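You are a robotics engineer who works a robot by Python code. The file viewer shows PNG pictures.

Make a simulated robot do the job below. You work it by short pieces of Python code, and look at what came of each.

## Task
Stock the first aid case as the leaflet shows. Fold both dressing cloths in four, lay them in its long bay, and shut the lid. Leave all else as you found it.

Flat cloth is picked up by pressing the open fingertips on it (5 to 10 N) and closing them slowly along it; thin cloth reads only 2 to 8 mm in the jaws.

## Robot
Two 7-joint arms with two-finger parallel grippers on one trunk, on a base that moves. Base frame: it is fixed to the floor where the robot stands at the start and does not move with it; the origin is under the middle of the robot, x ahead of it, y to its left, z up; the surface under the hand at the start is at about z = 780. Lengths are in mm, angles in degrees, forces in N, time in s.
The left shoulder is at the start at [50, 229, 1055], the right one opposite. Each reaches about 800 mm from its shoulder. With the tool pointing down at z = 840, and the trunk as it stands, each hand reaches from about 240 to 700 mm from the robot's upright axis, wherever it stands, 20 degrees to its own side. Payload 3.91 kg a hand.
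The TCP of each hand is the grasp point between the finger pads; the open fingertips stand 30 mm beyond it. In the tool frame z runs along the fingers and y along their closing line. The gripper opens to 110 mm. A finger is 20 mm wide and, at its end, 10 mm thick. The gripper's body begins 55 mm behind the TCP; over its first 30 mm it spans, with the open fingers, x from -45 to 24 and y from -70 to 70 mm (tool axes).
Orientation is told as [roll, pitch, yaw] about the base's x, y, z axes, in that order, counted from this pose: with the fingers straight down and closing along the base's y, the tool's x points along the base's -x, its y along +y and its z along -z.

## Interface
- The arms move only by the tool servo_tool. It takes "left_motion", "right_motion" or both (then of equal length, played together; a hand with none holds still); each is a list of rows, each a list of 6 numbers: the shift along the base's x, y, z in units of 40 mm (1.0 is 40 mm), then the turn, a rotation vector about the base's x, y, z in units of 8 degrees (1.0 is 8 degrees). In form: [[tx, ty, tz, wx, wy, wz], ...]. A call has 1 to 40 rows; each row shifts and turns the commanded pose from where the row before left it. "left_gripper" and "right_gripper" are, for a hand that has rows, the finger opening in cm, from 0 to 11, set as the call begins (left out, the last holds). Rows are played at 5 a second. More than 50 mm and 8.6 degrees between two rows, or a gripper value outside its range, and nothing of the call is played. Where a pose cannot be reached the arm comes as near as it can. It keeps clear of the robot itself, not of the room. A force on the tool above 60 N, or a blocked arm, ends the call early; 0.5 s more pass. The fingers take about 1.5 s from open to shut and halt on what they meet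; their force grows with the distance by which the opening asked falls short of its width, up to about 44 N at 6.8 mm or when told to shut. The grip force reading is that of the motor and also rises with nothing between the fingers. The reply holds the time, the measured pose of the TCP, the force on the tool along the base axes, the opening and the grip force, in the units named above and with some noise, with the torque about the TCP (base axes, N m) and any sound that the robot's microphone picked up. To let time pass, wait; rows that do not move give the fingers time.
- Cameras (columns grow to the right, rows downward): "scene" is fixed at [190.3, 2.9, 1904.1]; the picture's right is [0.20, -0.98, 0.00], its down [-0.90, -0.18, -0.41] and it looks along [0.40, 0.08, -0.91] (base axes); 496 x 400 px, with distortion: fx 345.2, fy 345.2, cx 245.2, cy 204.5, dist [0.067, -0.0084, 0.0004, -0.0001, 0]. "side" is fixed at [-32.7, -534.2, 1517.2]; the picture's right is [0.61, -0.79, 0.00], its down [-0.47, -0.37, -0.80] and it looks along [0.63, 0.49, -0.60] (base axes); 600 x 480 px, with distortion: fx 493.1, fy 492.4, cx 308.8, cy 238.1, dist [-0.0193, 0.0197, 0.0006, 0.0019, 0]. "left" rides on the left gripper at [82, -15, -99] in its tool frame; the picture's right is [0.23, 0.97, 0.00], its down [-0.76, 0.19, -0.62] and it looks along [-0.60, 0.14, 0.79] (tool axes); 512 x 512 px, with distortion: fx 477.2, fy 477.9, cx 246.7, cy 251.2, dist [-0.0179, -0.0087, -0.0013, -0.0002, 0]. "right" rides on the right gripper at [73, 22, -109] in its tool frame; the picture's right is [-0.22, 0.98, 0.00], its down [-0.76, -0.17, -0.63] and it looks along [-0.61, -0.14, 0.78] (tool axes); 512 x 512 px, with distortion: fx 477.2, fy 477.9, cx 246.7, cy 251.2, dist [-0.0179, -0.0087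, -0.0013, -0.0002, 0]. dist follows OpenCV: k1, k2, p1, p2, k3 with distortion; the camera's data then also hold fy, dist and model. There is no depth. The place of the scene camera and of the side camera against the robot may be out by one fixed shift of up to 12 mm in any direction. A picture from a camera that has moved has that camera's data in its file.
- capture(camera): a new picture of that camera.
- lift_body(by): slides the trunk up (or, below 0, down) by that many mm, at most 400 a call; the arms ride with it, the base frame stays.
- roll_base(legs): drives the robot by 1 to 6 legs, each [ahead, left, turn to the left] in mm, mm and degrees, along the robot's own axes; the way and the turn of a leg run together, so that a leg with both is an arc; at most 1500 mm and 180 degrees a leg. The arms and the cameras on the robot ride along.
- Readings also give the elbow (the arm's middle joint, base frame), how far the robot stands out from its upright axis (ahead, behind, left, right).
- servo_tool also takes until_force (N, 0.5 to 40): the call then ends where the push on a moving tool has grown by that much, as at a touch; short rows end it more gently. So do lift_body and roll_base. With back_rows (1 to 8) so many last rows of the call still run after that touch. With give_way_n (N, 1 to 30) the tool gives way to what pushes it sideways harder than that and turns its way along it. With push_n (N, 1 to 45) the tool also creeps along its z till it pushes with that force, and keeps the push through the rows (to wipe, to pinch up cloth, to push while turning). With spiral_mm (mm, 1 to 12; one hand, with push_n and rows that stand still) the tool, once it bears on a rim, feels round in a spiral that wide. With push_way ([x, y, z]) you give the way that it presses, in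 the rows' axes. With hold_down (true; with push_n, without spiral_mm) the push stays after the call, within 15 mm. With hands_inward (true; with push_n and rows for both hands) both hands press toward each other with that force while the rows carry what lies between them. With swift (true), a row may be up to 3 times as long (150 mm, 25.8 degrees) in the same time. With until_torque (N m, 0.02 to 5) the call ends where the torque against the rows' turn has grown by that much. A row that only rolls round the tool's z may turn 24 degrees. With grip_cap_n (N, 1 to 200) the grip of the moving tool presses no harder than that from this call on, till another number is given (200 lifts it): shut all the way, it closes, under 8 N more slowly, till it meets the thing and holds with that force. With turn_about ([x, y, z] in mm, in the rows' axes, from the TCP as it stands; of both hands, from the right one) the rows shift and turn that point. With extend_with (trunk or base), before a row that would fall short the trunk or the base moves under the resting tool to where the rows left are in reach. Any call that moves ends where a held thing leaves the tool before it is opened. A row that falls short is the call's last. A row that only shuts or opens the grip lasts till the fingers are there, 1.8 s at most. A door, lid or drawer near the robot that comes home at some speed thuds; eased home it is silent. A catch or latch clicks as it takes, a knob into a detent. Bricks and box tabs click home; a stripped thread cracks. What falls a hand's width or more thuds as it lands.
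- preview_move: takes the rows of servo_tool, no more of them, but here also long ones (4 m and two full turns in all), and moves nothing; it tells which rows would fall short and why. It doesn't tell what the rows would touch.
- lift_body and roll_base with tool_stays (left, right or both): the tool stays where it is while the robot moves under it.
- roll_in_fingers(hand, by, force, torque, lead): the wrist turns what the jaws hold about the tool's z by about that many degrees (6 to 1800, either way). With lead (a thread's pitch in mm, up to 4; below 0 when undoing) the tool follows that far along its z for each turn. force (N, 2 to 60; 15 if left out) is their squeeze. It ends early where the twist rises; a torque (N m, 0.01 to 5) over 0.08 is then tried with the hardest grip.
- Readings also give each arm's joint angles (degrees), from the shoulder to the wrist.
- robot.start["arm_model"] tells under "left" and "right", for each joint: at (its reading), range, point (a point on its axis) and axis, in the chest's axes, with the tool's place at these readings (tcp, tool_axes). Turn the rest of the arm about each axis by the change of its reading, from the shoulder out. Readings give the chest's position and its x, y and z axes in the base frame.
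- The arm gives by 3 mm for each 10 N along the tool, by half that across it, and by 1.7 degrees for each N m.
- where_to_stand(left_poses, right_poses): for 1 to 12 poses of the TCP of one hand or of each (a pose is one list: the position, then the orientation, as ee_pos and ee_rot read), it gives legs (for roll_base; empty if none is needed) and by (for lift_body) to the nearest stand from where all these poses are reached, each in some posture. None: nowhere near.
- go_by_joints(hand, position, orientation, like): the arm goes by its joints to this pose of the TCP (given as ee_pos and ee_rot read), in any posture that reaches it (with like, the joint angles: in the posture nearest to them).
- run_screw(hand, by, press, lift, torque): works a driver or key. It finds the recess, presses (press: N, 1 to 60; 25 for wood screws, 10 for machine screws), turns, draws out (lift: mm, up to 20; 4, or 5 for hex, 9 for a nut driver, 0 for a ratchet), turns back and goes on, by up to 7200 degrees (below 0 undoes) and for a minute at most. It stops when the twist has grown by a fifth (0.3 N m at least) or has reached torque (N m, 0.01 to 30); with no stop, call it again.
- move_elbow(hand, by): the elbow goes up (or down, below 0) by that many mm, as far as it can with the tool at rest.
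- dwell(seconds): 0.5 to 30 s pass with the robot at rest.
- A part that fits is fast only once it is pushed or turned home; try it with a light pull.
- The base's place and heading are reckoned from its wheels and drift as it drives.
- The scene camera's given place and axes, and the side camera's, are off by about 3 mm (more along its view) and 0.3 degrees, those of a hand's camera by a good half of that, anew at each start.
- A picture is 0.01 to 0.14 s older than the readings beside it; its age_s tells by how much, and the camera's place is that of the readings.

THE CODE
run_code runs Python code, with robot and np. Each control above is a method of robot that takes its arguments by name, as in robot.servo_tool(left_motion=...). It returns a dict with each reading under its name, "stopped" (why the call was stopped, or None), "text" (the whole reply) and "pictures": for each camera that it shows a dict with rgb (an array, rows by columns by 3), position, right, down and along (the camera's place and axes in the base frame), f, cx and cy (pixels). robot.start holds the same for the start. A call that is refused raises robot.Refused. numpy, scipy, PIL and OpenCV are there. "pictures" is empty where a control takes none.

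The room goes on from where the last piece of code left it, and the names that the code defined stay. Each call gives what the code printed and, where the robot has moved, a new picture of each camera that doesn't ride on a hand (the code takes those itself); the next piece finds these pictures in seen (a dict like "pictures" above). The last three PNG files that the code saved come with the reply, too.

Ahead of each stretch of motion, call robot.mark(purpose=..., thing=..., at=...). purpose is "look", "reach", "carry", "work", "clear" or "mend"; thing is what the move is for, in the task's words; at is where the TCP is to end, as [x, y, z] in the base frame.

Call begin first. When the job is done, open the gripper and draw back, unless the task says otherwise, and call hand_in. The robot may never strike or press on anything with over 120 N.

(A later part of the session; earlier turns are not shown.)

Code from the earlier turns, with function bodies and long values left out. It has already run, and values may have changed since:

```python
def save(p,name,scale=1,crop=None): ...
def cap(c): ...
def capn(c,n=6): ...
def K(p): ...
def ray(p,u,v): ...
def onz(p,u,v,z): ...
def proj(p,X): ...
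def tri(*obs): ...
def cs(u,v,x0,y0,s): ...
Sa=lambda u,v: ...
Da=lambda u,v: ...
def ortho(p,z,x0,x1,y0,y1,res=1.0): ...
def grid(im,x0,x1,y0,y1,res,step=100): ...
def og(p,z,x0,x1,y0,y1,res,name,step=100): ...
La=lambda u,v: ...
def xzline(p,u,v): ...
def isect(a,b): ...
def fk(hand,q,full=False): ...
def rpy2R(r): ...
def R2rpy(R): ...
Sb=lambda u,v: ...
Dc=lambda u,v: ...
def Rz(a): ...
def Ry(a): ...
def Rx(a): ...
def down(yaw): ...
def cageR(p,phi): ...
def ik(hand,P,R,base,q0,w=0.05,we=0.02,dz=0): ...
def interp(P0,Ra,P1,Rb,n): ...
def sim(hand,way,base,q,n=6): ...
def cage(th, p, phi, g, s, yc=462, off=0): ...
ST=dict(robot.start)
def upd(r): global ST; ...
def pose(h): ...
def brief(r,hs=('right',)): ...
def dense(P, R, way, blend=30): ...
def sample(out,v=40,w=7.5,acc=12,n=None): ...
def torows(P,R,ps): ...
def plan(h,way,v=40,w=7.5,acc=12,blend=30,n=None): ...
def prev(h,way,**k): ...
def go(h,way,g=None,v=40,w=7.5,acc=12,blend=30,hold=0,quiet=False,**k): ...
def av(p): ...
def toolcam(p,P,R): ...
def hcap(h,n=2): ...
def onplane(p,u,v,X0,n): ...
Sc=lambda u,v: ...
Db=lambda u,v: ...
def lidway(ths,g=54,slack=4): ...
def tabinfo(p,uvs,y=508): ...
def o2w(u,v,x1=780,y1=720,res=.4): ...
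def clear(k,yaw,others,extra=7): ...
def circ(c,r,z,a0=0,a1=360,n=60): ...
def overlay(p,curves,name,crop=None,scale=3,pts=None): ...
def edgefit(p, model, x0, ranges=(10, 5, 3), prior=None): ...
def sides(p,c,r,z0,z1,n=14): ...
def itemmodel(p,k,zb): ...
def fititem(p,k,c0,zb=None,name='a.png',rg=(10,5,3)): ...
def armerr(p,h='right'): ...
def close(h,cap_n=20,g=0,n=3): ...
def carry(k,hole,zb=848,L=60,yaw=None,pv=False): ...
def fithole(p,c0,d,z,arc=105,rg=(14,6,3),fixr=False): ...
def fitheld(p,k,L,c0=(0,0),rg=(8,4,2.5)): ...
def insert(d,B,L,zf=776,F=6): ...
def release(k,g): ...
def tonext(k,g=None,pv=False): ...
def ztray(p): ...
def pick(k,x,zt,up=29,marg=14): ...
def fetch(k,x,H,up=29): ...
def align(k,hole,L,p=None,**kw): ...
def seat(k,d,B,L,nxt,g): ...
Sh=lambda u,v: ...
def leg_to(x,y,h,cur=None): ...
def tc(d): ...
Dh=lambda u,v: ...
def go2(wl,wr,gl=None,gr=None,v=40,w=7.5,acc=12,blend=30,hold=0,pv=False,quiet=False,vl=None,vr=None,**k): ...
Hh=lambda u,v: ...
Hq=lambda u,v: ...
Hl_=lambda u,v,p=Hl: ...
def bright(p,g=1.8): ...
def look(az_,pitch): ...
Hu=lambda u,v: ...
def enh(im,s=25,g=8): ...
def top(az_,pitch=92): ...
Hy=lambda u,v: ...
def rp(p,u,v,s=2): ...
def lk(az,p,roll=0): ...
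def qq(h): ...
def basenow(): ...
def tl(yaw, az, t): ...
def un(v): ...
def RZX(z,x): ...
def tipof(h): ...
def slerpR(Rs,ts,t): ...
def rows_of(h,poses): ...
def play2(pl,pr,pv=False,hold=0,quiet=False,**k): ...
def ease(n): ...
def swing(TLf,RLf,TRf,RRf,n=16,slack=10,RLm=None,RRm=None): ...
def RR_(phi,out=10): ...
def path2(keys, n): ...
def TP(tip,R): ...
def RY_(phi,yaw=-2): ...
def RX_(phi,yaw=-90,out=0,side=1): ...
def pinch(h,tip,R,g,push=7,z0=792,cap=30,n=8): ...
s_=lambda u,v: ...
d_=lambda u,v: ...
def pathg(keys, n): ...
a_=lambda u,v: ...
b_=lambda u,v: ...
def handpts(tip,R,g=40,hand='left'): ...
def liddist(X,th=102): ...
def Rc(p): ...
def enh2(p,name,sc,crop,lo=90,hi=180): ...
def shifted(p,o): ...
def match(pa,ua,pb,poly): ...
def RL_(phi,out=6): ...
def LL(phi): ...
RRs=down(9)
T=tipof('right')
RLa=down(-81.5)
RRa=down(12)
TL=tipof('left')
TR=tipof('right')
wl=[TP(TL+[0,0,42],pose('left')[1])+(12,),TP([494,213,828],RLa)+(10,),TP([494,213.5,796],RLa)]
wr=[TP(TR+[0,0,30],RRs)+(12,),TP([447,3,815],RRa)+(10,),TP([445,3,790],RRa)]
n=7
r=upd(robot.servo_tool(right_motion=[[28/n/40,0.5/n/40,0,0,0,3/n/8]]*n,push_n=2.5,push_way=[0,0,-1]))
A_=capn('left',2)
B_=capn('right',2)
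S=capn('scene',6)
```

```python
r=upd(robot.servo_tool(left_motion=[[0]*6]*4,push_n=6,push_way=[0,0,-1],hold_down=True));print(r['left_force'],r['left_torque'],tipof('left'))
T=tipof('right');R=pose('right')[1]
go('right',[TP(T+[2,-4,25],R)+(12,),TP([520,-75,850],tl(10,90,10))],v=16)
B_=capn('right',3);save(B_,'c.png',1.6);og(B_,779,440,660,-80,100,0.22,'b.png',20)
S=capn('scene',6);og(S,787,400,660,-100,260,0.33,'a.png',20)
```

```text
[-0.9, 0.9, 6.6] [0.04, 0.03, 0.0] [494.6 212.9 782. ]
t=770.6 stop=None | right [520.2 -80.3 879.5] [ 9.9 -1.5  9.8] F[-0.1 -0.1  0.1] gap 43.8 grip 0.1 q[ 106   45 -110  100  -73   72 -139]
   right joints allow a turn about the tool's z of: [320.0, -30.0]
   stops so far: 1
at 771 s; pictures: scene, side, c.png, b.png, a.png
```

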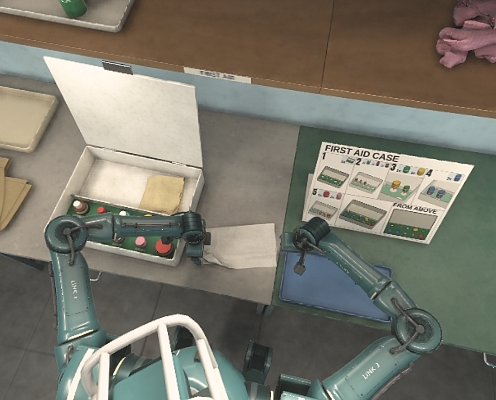

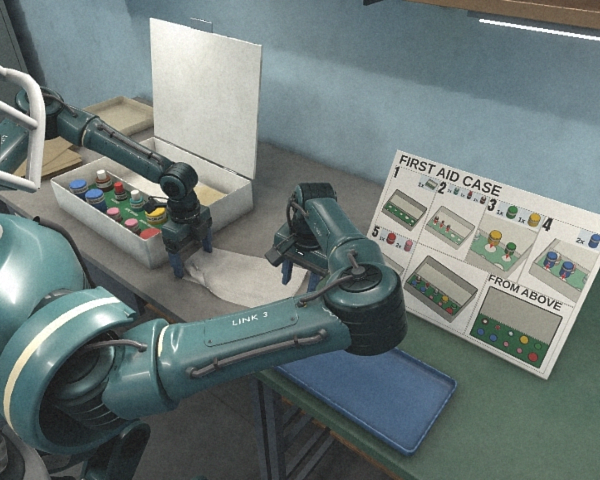

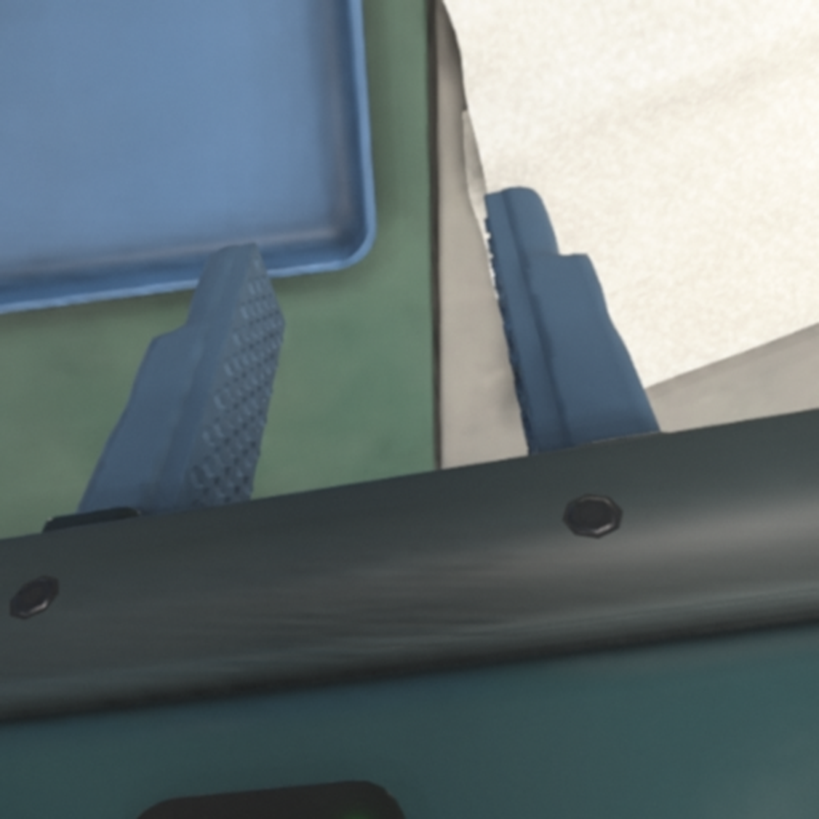

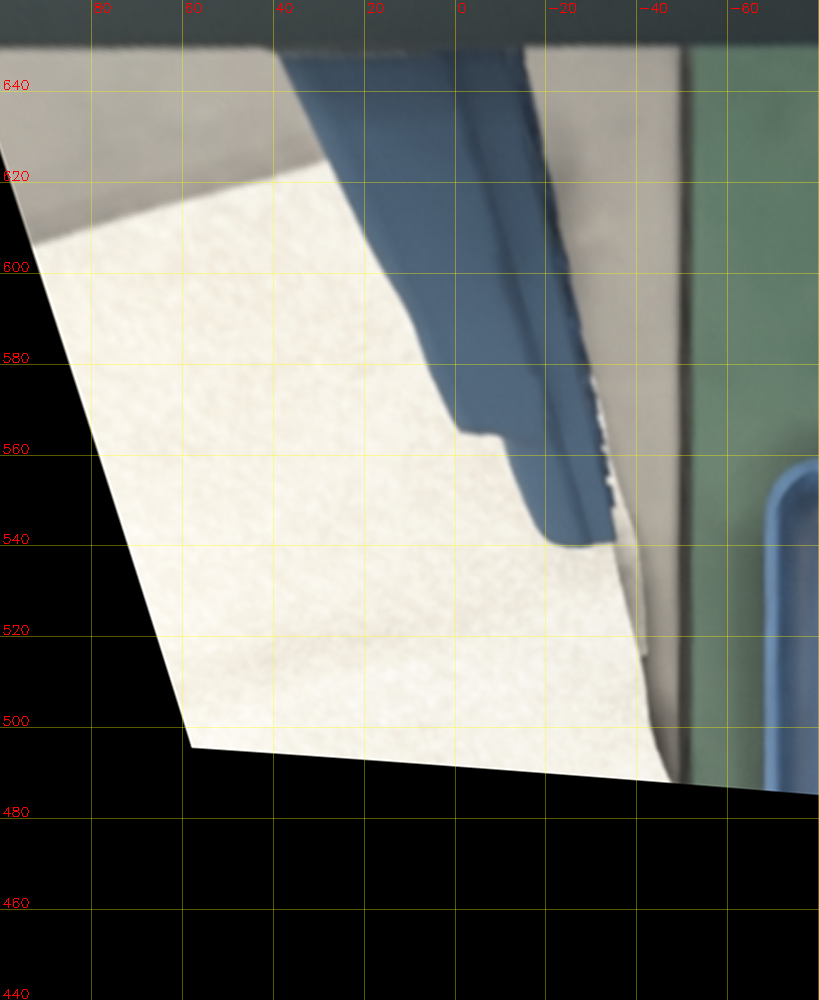

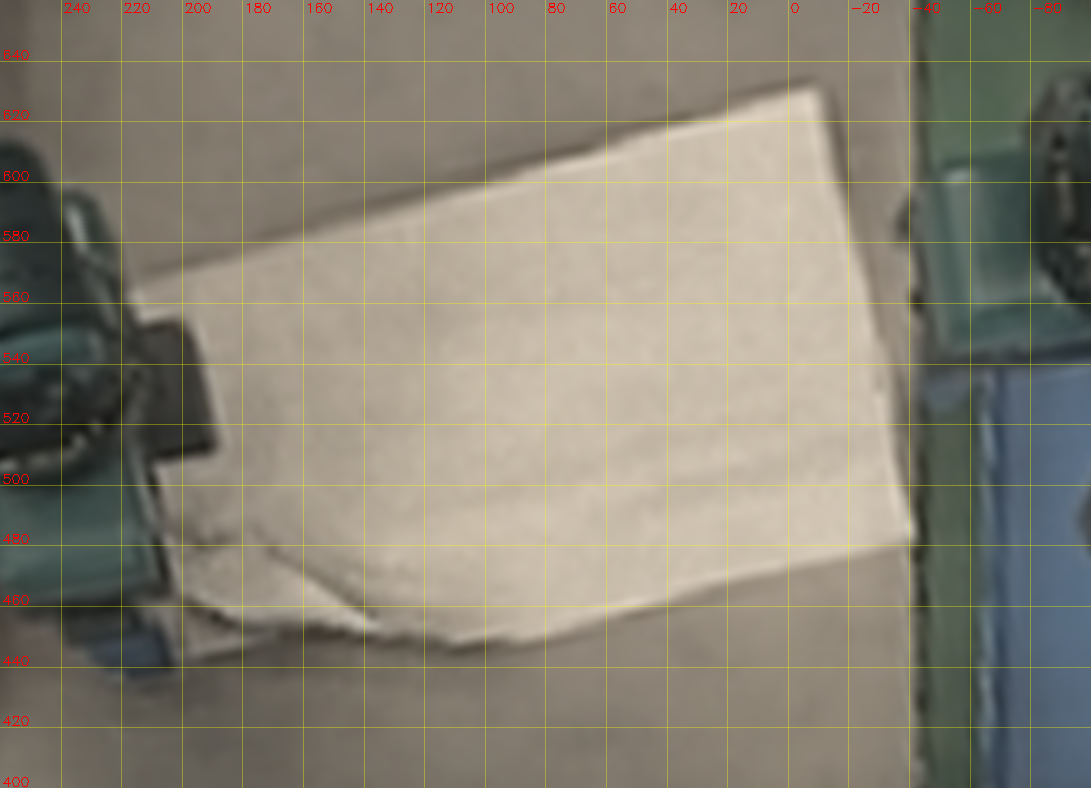

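```python
from scipy.spatial.distance import cdist
u_=np.array([np.cos(np.radians(17)),np.sin(np.radians(17)),0]);v_=np.array([-u_[1],u_[0],0]);H_=np.array([501.4,5.8,0])
def CT(u,z,R,c):  # contact point c (tool, from tip) at u along the line
    p=H_+u*u_+[0,0,z];return (p-R@np.array([c[0],c[1],30.]),R)
RLp=Rz(17)@RR_(22,-30);RLp0=Rz(17)@RR_(-2,-30);RRp=Rz(17)@RR_(0,35)
cL=(10,-11);cR=(-10,0)
print(np.round(RLp,2))
for a,b in [(CT(-23,781,RLp,cL),CT(86,779,RRp,cR)),(CT(-3,781,RLp0,cL),CT(86,779,RRp,cR)),(CT(-3,781,RLp0,cL),CT(110,779,RRp,cR))]:
    XL=handpts(a[0]+30*a[1][:,2],a[1],8,'left');XR=handpts(b[0]+30*b[1][:,2],b[1],2,'right')
    body=XR[(XR[:,1]<-65)&(XR[:,0]<560)]
    print(round(cdist(XL,XR).min()),liddist(XL),body[:,2].min() if len(body) else None)
TL=tipof('left')
wl=[TP(TL+[0,-4,45],pose('left')[1])+(12,),CT(-30,830,RLp,cL)+(15,),CT(-24,795,RLp,cL)]
wr=[CT(84,835,RRp,cR)+(15,),CT(86,792,RRp,cR)]
r=go2(wl,wr,pv=True,v=26)
```

```text
[[-0.1  0.9  0.5]
 [ 0.9  0.3 -0.4]
 [-0.5  0.4 -0.8]]
35 (304, 108, 780) 853.1273098209474
20 (244, 90, 780) 853.1273098209474
19 (244, 90, 780) None
15 every row is in reach
at 771 s; pictures: scene, side
```

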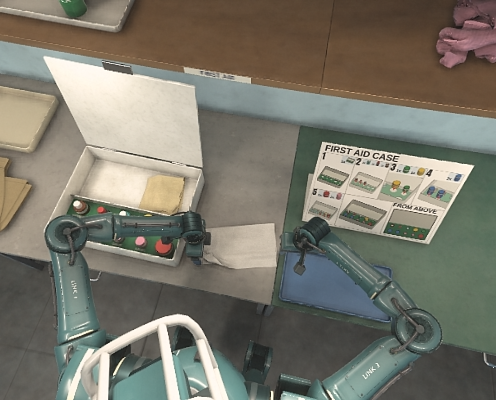

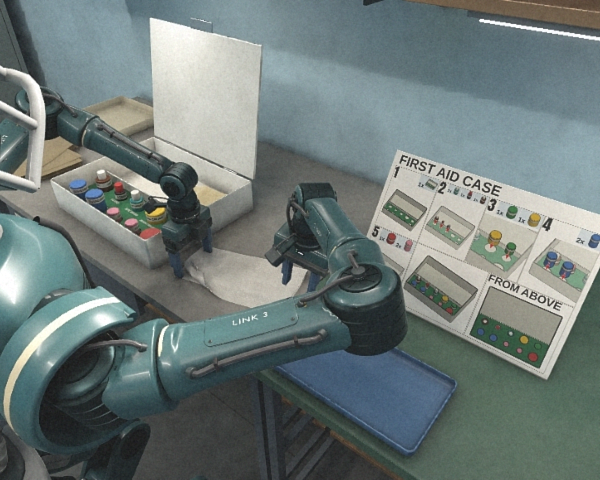

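```python
S=robot.capture(camera='scene'); D=robot.capture(camera='side')
def getp(r):
    return r if 'rgb' in r else list(r['pictures'].values())[0]
Sp=getp(S); Dp=getp(D)
save(Dp,'side.png',2)
og(Sp,787,380,720,-120,300,0.5,'og.png',50)
print(tipof('left'),tipof('right'))
print(wl); print(wr)
import inspect
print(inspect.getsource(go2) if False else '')
```

```text
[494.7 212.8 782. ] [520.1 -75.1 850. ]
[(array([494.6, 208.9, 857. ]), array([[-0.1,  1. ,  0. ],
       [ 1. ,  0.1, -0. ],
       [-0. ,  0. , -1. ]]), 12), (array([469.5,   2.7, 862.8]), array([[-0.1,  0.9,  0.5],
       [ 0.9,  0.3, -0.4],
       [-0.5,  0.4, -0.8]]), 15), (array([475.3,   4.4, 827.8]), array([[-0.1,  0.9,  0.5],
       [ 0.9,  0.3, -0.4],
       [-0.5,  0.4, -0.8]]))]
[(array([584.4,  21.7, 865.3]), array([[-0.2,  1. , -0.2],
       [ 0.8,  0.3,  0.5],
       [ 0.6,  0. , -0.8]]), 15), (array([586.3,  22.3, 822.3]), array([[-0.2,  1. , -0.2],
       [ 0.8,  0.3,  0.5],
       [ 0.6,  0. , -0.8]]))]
at 771 s; pictures: side.png, og.png
```

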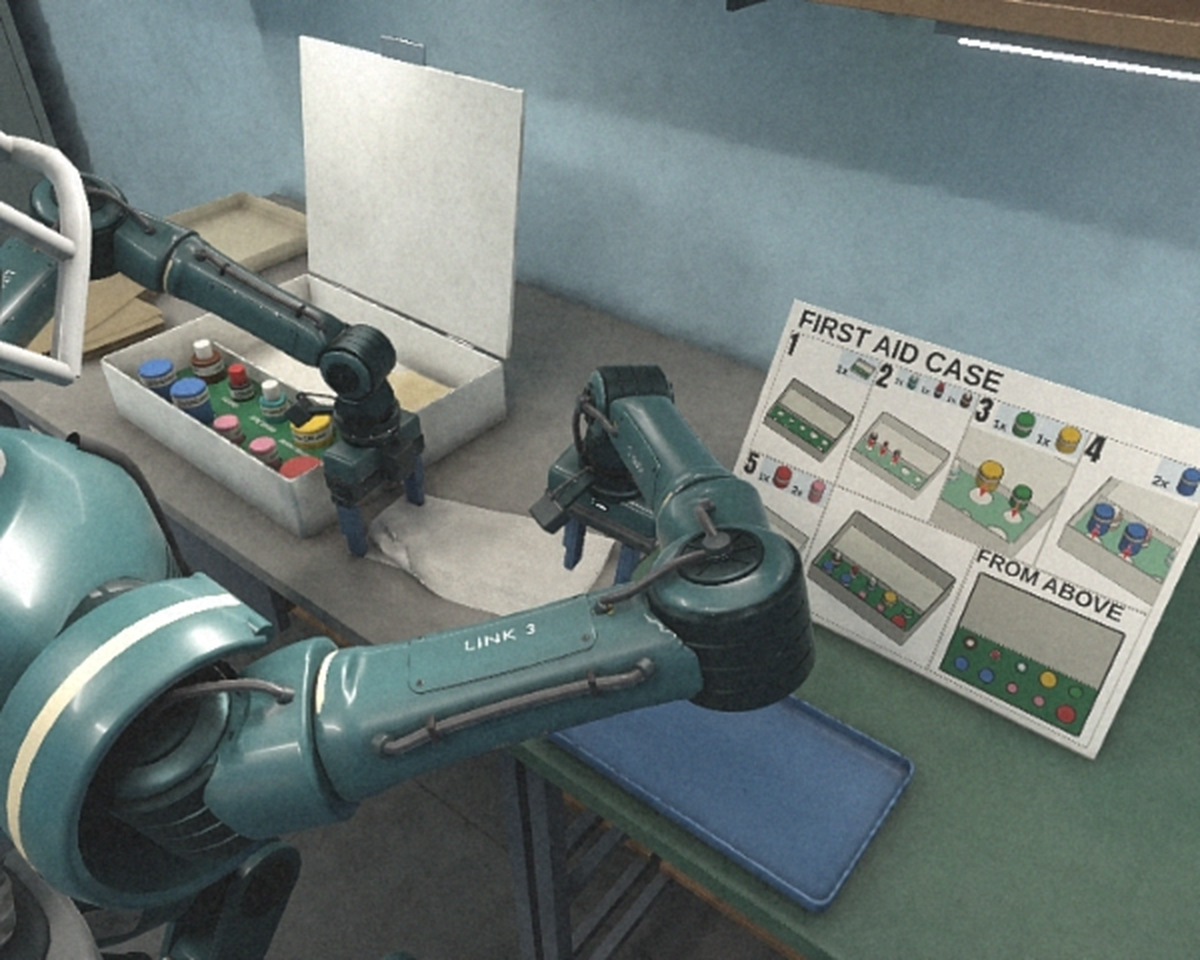

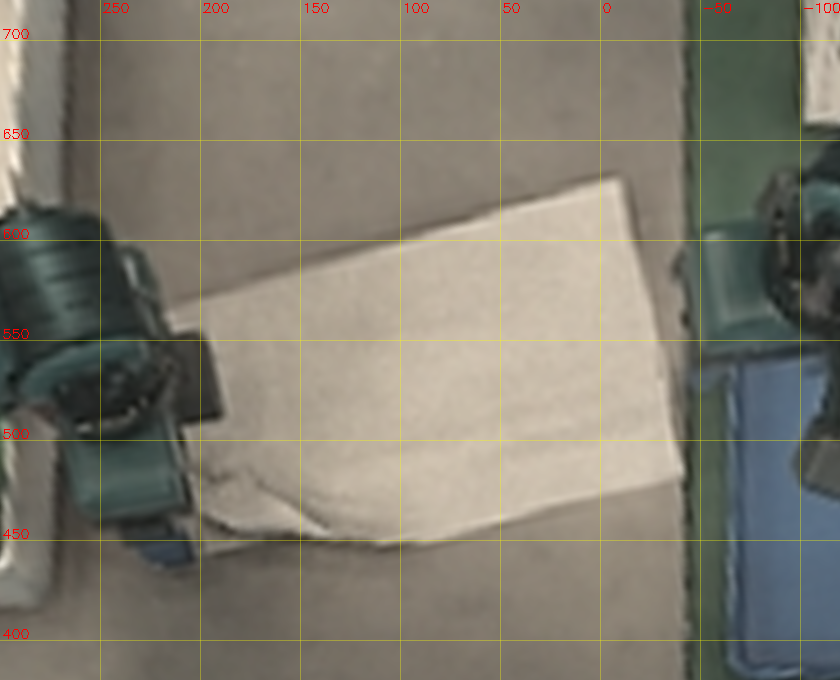

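```python
robot.mark(purpose='mend',thing='white dressing cloth',at=[float(x) for x in wl[-1][0]])
P,R=pose('left')
go('left',[(P+np.array([0,-1,26.]),R)],v=26,quiet=True)
r=go2(wl,wr,gl=8,gr=2,v=26)
print(tipof('left'),tipof('right'))
pl=capn('left',1); pr=capn('right',1)
save(pl,'l.png',2); save(pr,'r.png',2)
```

```text
t=775.1 stop=None | left [474.9   4.7 828. ] [ 24.9 -27.7 -85.1] F[-2.8  1.2 -0.9] gap 8.2 grip 0.1 q[ 103    7 -116  109   54  -50   43] | right [586.3  22.5 821.8] [  0.1  34.7 -72.8] F[-1.7  0.   2.2] gap 0.0 grip 4.3 q[  92   26 -110   69  -45   63  -80]
   left joints allow a turn about the tool's z of: [140.0, -200.0]
   right joints allow a turn about the tool's z of: [270.0, -100.0]
   stops so far: 1
[488.6  -6.8 803.9] [581.3  38.8 797.1]
at 775 s; pictures: scene, side, l.png, r.png
```

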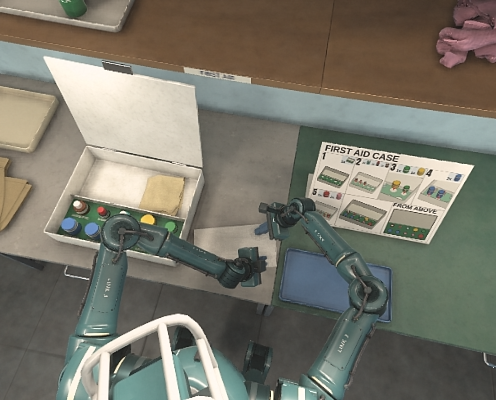

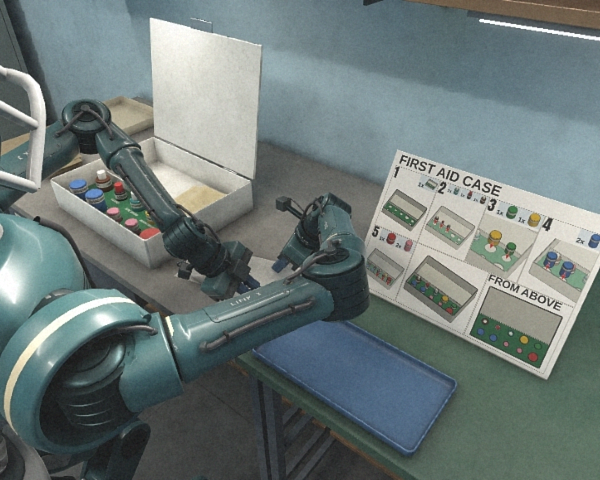

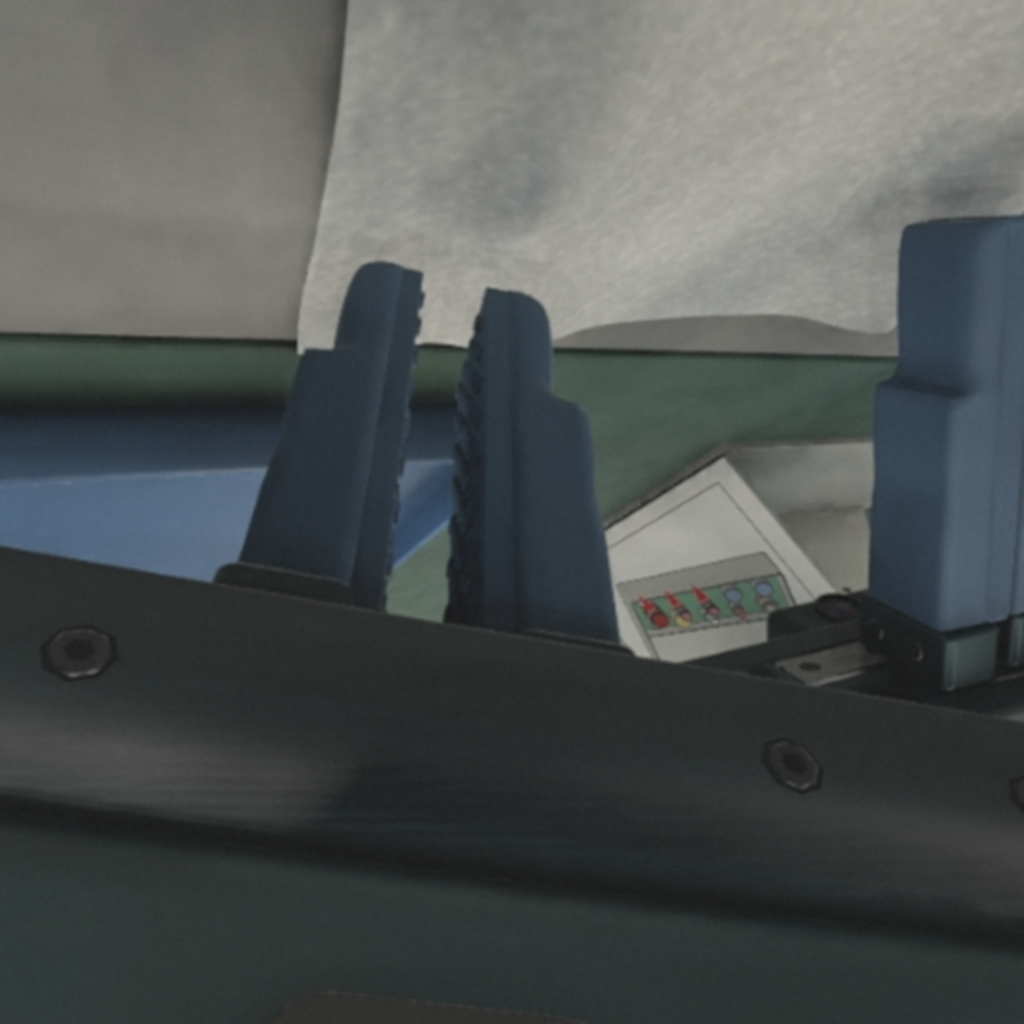

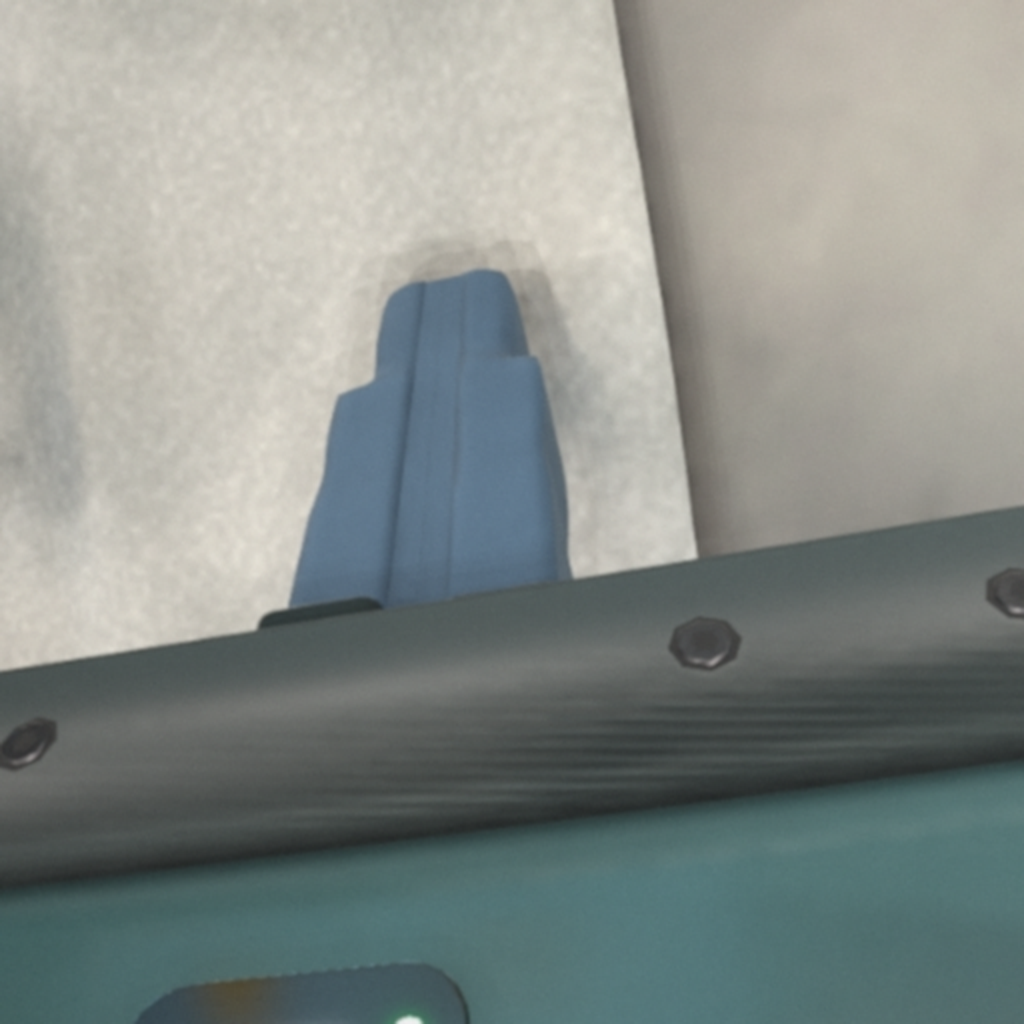

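```python
og(pl,781,440,660,-70,90,0.25,'ogl.png',20)
og(pr,779,440,660,-70,120,0.25,'ogr.png',20)
print(CT(-24,795,RLp,cL)[0], CT(86,792,RRp,cR)[0])
for u in (-30,-24,0,86,110,124): print(u,H_+u*u_)
import dis
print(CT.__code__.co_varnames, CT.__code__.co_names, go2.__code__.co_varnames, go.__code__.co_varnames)
PL,RLn=pose('left'); PR,RRn=pose('right')
print(PL+RLn@np.array([10,-11,30.]), PR+RRn@np.array([-10,0,30.]))
```

```text
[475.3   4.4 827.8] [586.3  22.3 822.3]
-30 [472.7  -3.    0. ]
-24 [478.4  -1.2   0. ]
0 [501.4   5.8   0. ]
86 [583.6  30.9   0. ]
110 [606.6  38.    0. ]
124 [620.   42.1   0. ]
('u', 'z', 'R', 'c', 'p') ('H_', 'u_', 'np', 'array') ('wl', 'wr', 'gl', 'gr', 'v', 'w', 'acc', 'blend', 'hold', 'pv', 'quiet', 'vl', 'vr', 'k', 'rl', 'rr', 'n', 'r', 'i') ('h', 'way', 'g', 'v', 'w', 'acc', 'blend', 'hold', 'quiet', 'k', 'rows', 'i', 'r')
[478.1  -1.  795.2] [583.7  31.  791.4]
at 775 s; pictures: ogl.png, ogr.png
```

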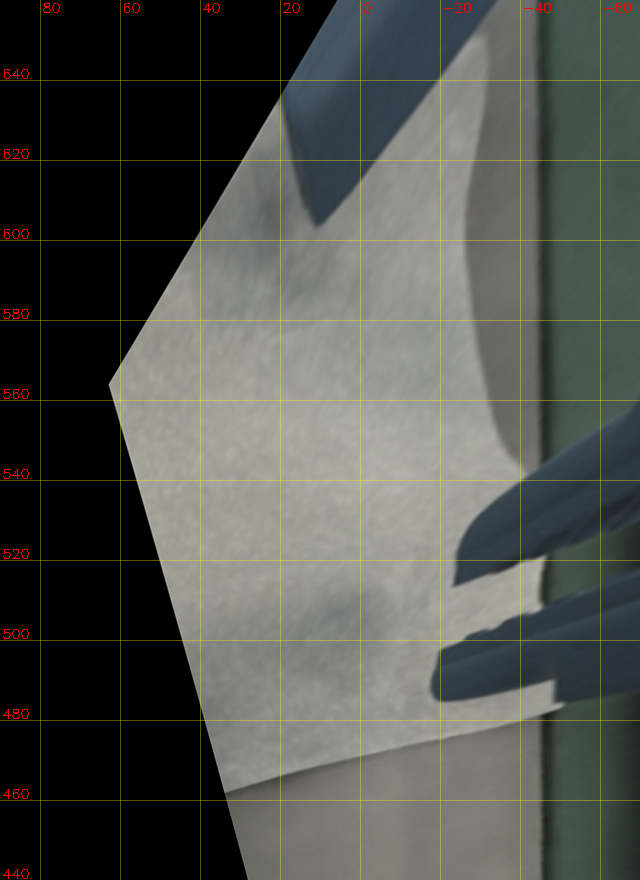

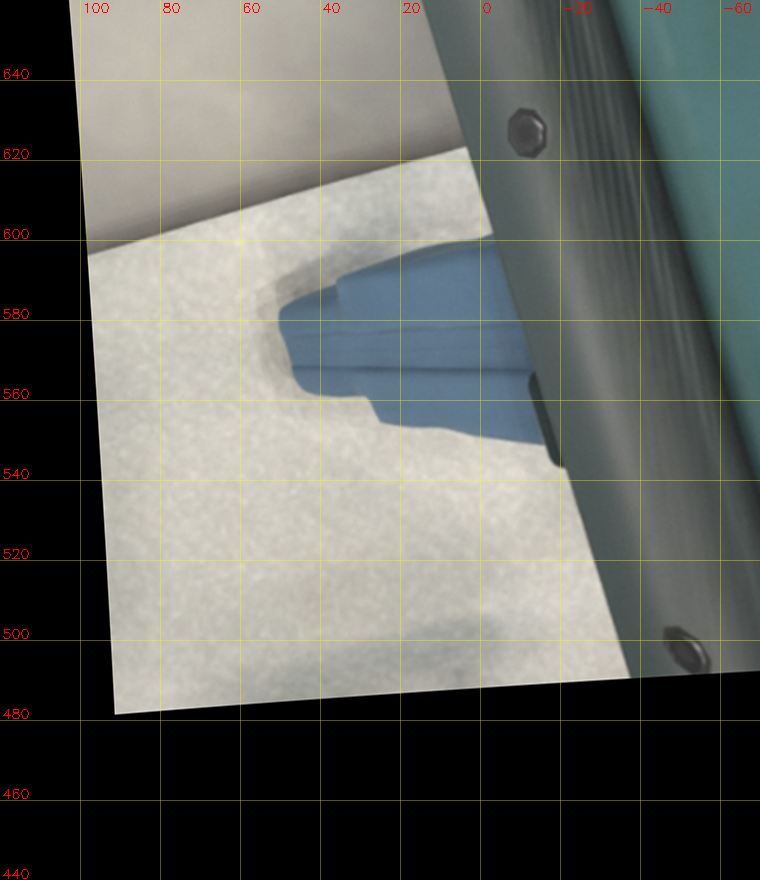

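```python
robot.mark(purpose='mend',thing='white dressing cloth',at=[float(x) for x in CT(-3,781,RLp,cL)[0]])
r=go2([CT(-25.5,784.5,RLp,cL)],[CT(86,782.5,RRp,cR)],v=14)
Z=[[0,0,0,0,0,0]]
r=robot.servo_tool(right_motion=Z*4,push_n=7,push_way=[0,0,-1],hold_down=True); upd(r); print(r['text'][:600])
r=robot.servo_tool(left_motion=Z*4,push_n=4,push_way=[0,0,-1]); upd(r); print(r['text'][:600])
PL,RLn=pose('left'); PR,RRn=pose('right')
print(PL+RLn@np.array([10,-11,30.]), PR+RRn@np.array([-10,0,30.]))
pl=capn('left',1); save(pl,'l.png',2)
```

```text
t=775.8 stop=None | left [474.1   4.2 817.5] [ 24.8 -27.7 -85.1] F[-2.6  1.1 -0.6] gap 8.2 grip 0.1 q[ 101    7 -116  109   52  -50   44] | right [586.5  22.3 812.9] [  0.2  35.2 -72.8] F[-1.8 -0.4  2.6] gap 0.0 grip 4.7 q[  91   26 -109   68  -45   63  -81]
   left joints allow a turn about the tool's z of: [130.0, -200.0]
   right joints allow a turn about the tool's z of: [270.0, -100.0]
   stops so far: 1
time: 777.0
left_ee_pos: [474.0, 4.3, 817.6]
left_ee_rot: [24.9, -27.7, -85.1]
left_force: [-2.6, 1.1, -0.7]
left_mean force: [-2.65, 1.11, -0.72]
left_torque: [-0.19, -0.36, 0.11]
left_finger_gap: 8.2
left_grip_force: 0.0
left_joint angles: [101.3, 6.9, -116.5, 108.6, 51.8, -49.8, 43.4]
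left_elbow: [407.0, 344.9, 1106.1]
right_ee_pos: [586.3, 22.4, 807.7]
right_ee_rot: [0.2, 35.1, -72.8]
right_force: [-1.7, -0.4, 2.0]
right_mean force: [-1.53, -0.21, 2.06]
right_still pressing with: 7
right_torque: [-0.11, -0.24, -0.14]
right_finger_gap: 0.0
right_grip_force: 5.1
right_joint angles: [90.6, 26
time: 778.2
left_ee_pos: [473.9, 3.9, 815.6]
left_ee_rot: [25.2, -27.6, -85.3]
left_force: [-2.6, 1.7, 4.8]
left_mean force: [-2.79, 1.67, 2.74]
left_torque: [-0.19, -0.37, 0.12]
left_finger_gap: 7.9
left_grip_force: 0.1
left_joint angles: [100.9, 6.7, -116.6, 108.5, 51.2, -50.0, 43.6]
left_elbow: [408.1, 344.0, 1104.0]
right_ee_pos: [585.9, 22.1, 807.2]
right_ee_rot: [0.4, 35.2, -72.7]
right_force: [-2.1, -1.1, 7.4]
right_mean force: [-1.81, -0.66, 5.19]
right_still pressing with: 7
right_torque: [-0.15, -0.23, -0.13]
right_finger_gap: 0.0
right_grip_force: 4.7
right_joint angles: [90.4, 26.3
[477.2  -1.7 782.8] [583.4  30.9 776.9]
at 778 s; pictures: scene, side, l.png
```

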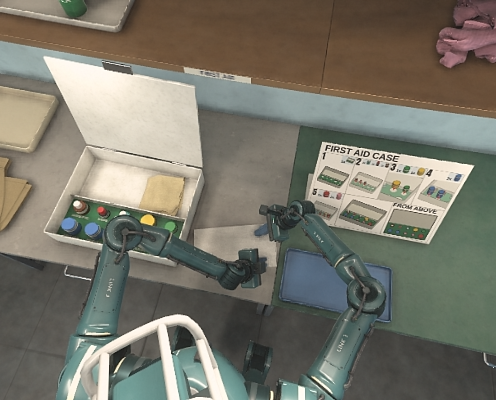

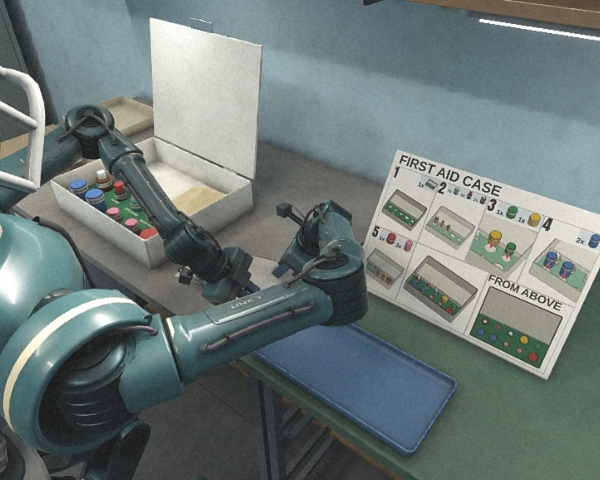

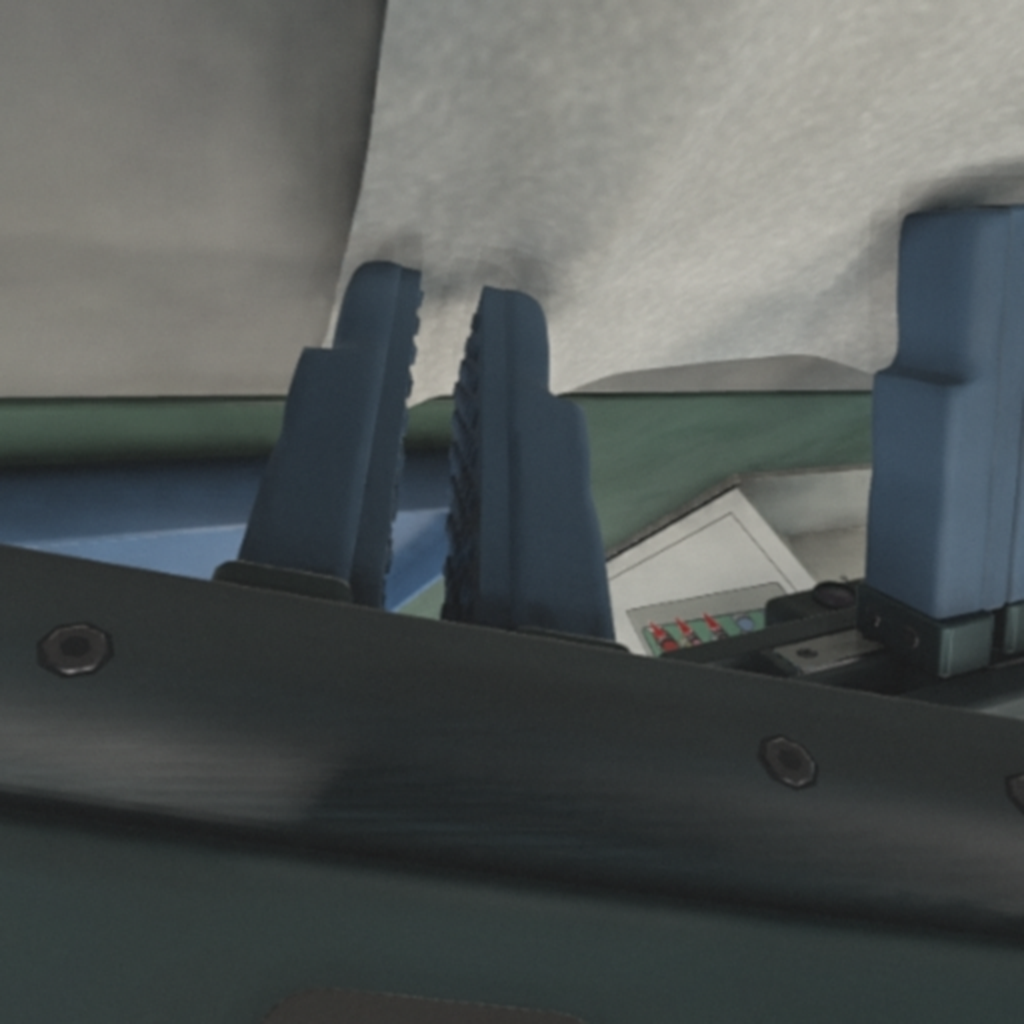

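```python
d=u_*22/40/6
r=robot.servo_tool(left_motion=[[d[0],d[1],0,0,0,0]]*6+Z,push_n=4,push_way=[0,0,-1]); upd(r); print(r['stopped'], r['left_force'], r['right_force'])
PL,RLn=pose('left'); PR,RRn=pose('right')
print(PL+RLn@np.array([10,-11,30.]), PR+RRn@np.array([-10,0,30.]))
pl=capn('left',1); save(pl,'l.png',2); pr=capn('right',1); save(pr,'r.png',2)
og(pl,782,440,660,-70,90,0.25,'ogl.png',20)
```

```text
None [-3.9, 1.1, 4.6] [-2.1, -0.8, 7.0]
[496.7   4.2 782.9] [583.4  30.8 776.9]
at 780 s; pictures: scene, side, l.png, r.png, ogl.png
```

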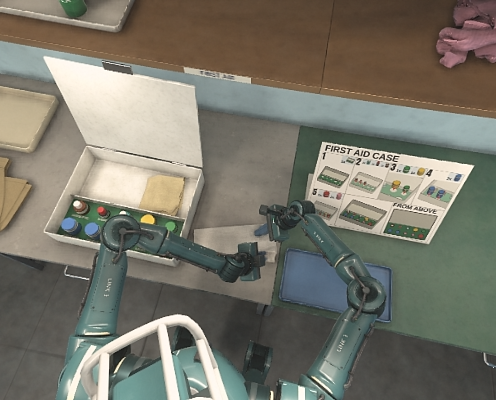

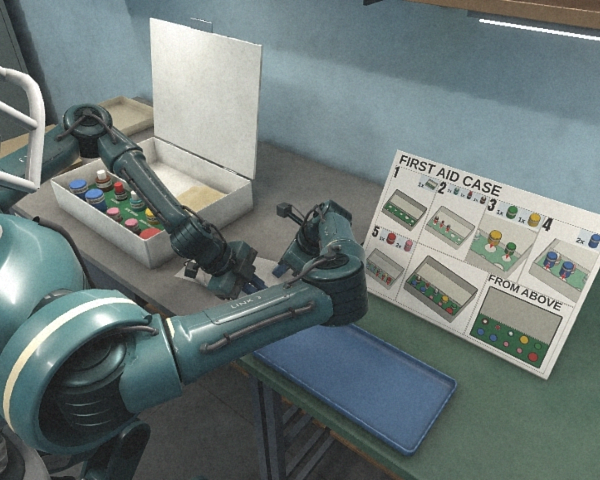

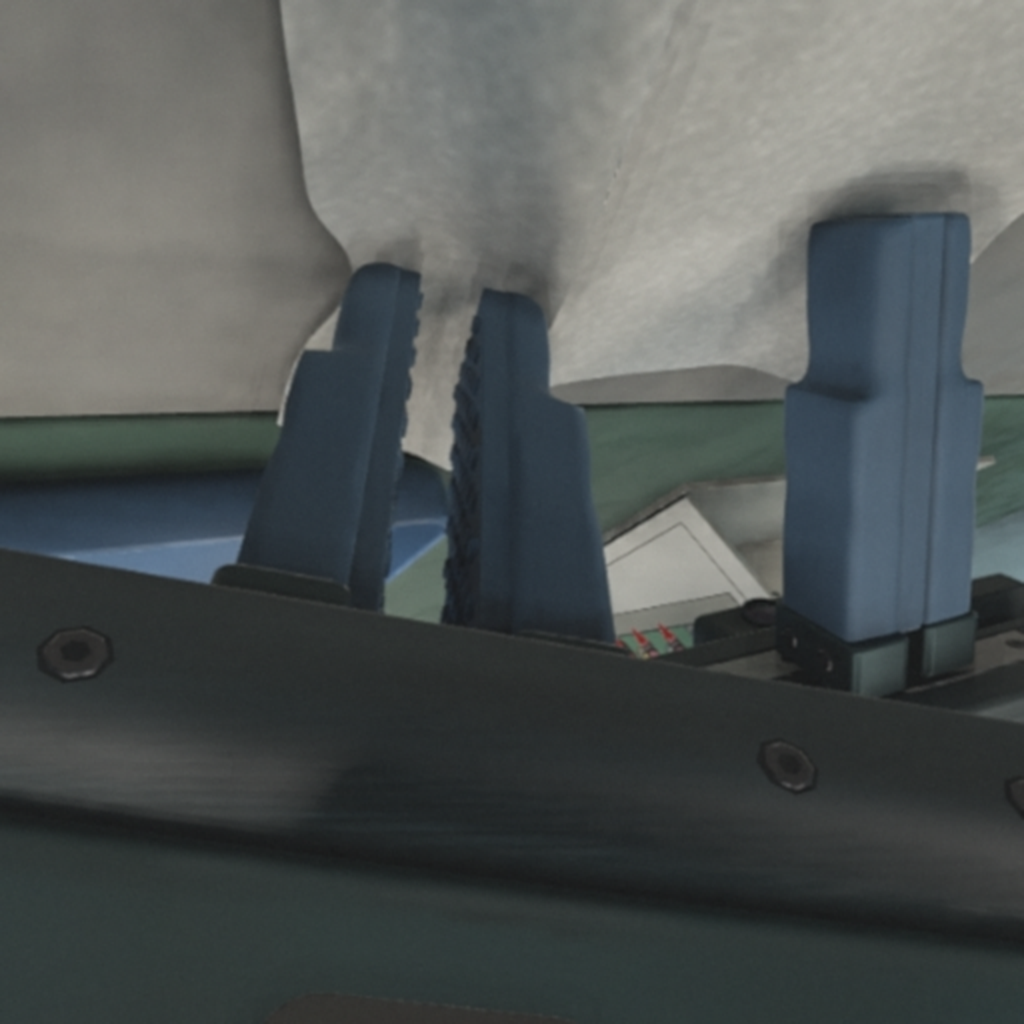

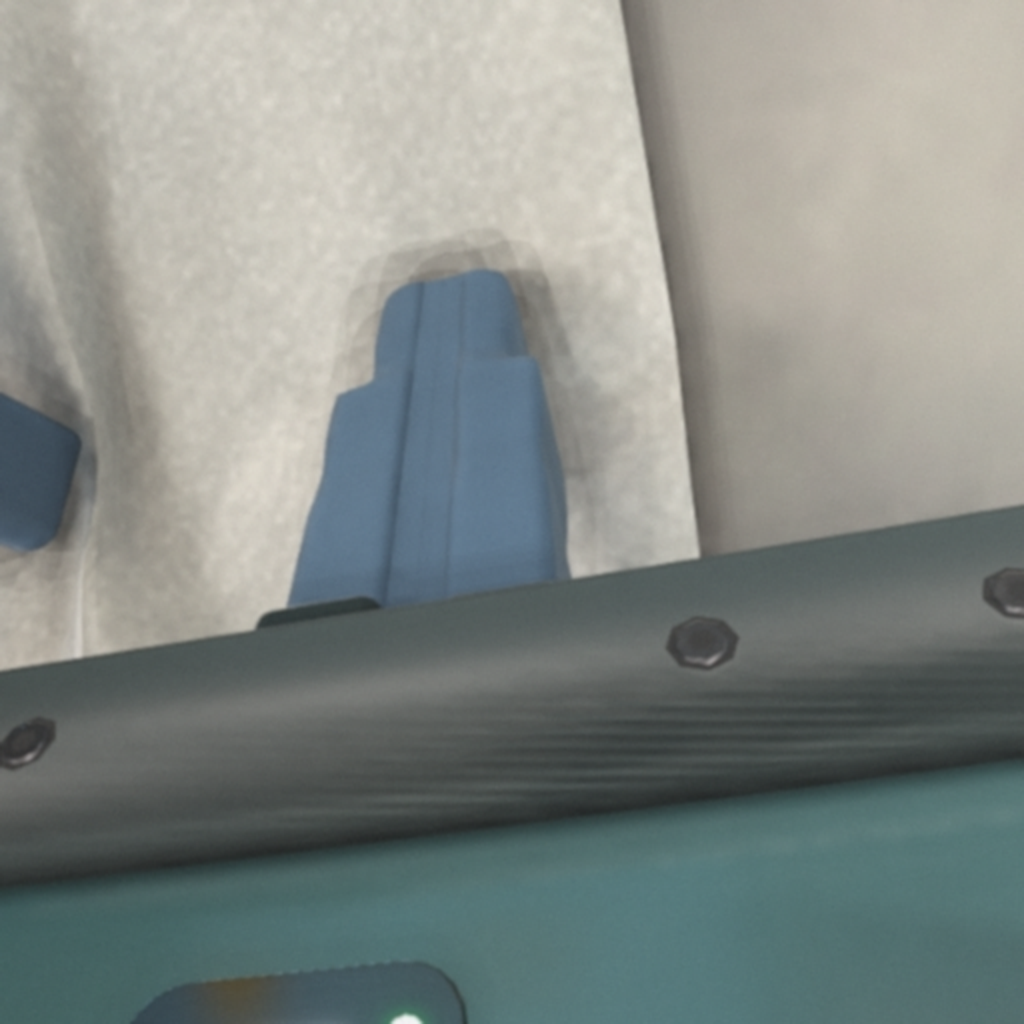

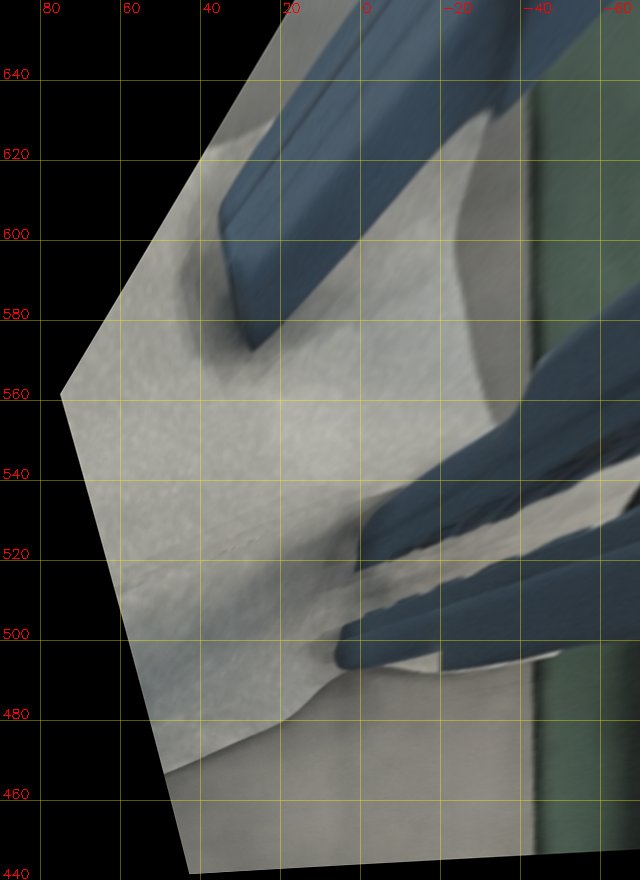

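```python
from scipy.spatial.transform import Rotation as Rot_
PL,RLn=pose('left')
rv=np.degrees(Rot_.from_matrix(RLp0@RLn.T).as_rotvec()); print(rv)
cpt=RLn@np.array([10,-9,30.])
d=u_*2/40/6
rows=[[d[0],d[1],0,*(rv/8/6)]]*6+Z*2
r=robot.servo_tool(left_motion=[list(map(float,x)) for x in rows],left_gripper=0.4,push_n=11,push_way=[0,0,-1],turn_about=[float(x) for x in cpt],hold_down=True); upd(r); print(r['stopped'], r['left_force'], r['right_force'], r['left_finger_gap'])
PL,RLn=pose('left'); PR,RRn=pose('right')
print(PL+RLn@np.array([10,0,30.]), PR+RRn@np.array([-10,0,30.]), r['left_ee_rot'])
pl=capn('left',1); save(pl,'l.png',2); pr=capn('right',1); save(pr,'r.png',2)
og(pl,782,440,660,-70,90,0.25,'ogl.png',20)
```

```text
[-6.9 23.2  0.1]
None [-2.5, 1.5, 11.1] [-1.6, -0.9, 6.5] 4.3
[510.2   8.3 783.5] [583.3  30.9 776.9] [-2.2, -30.2, -72.0]
at 782 s; pictures: scene, side, l.png, r.png, ogl.png
```

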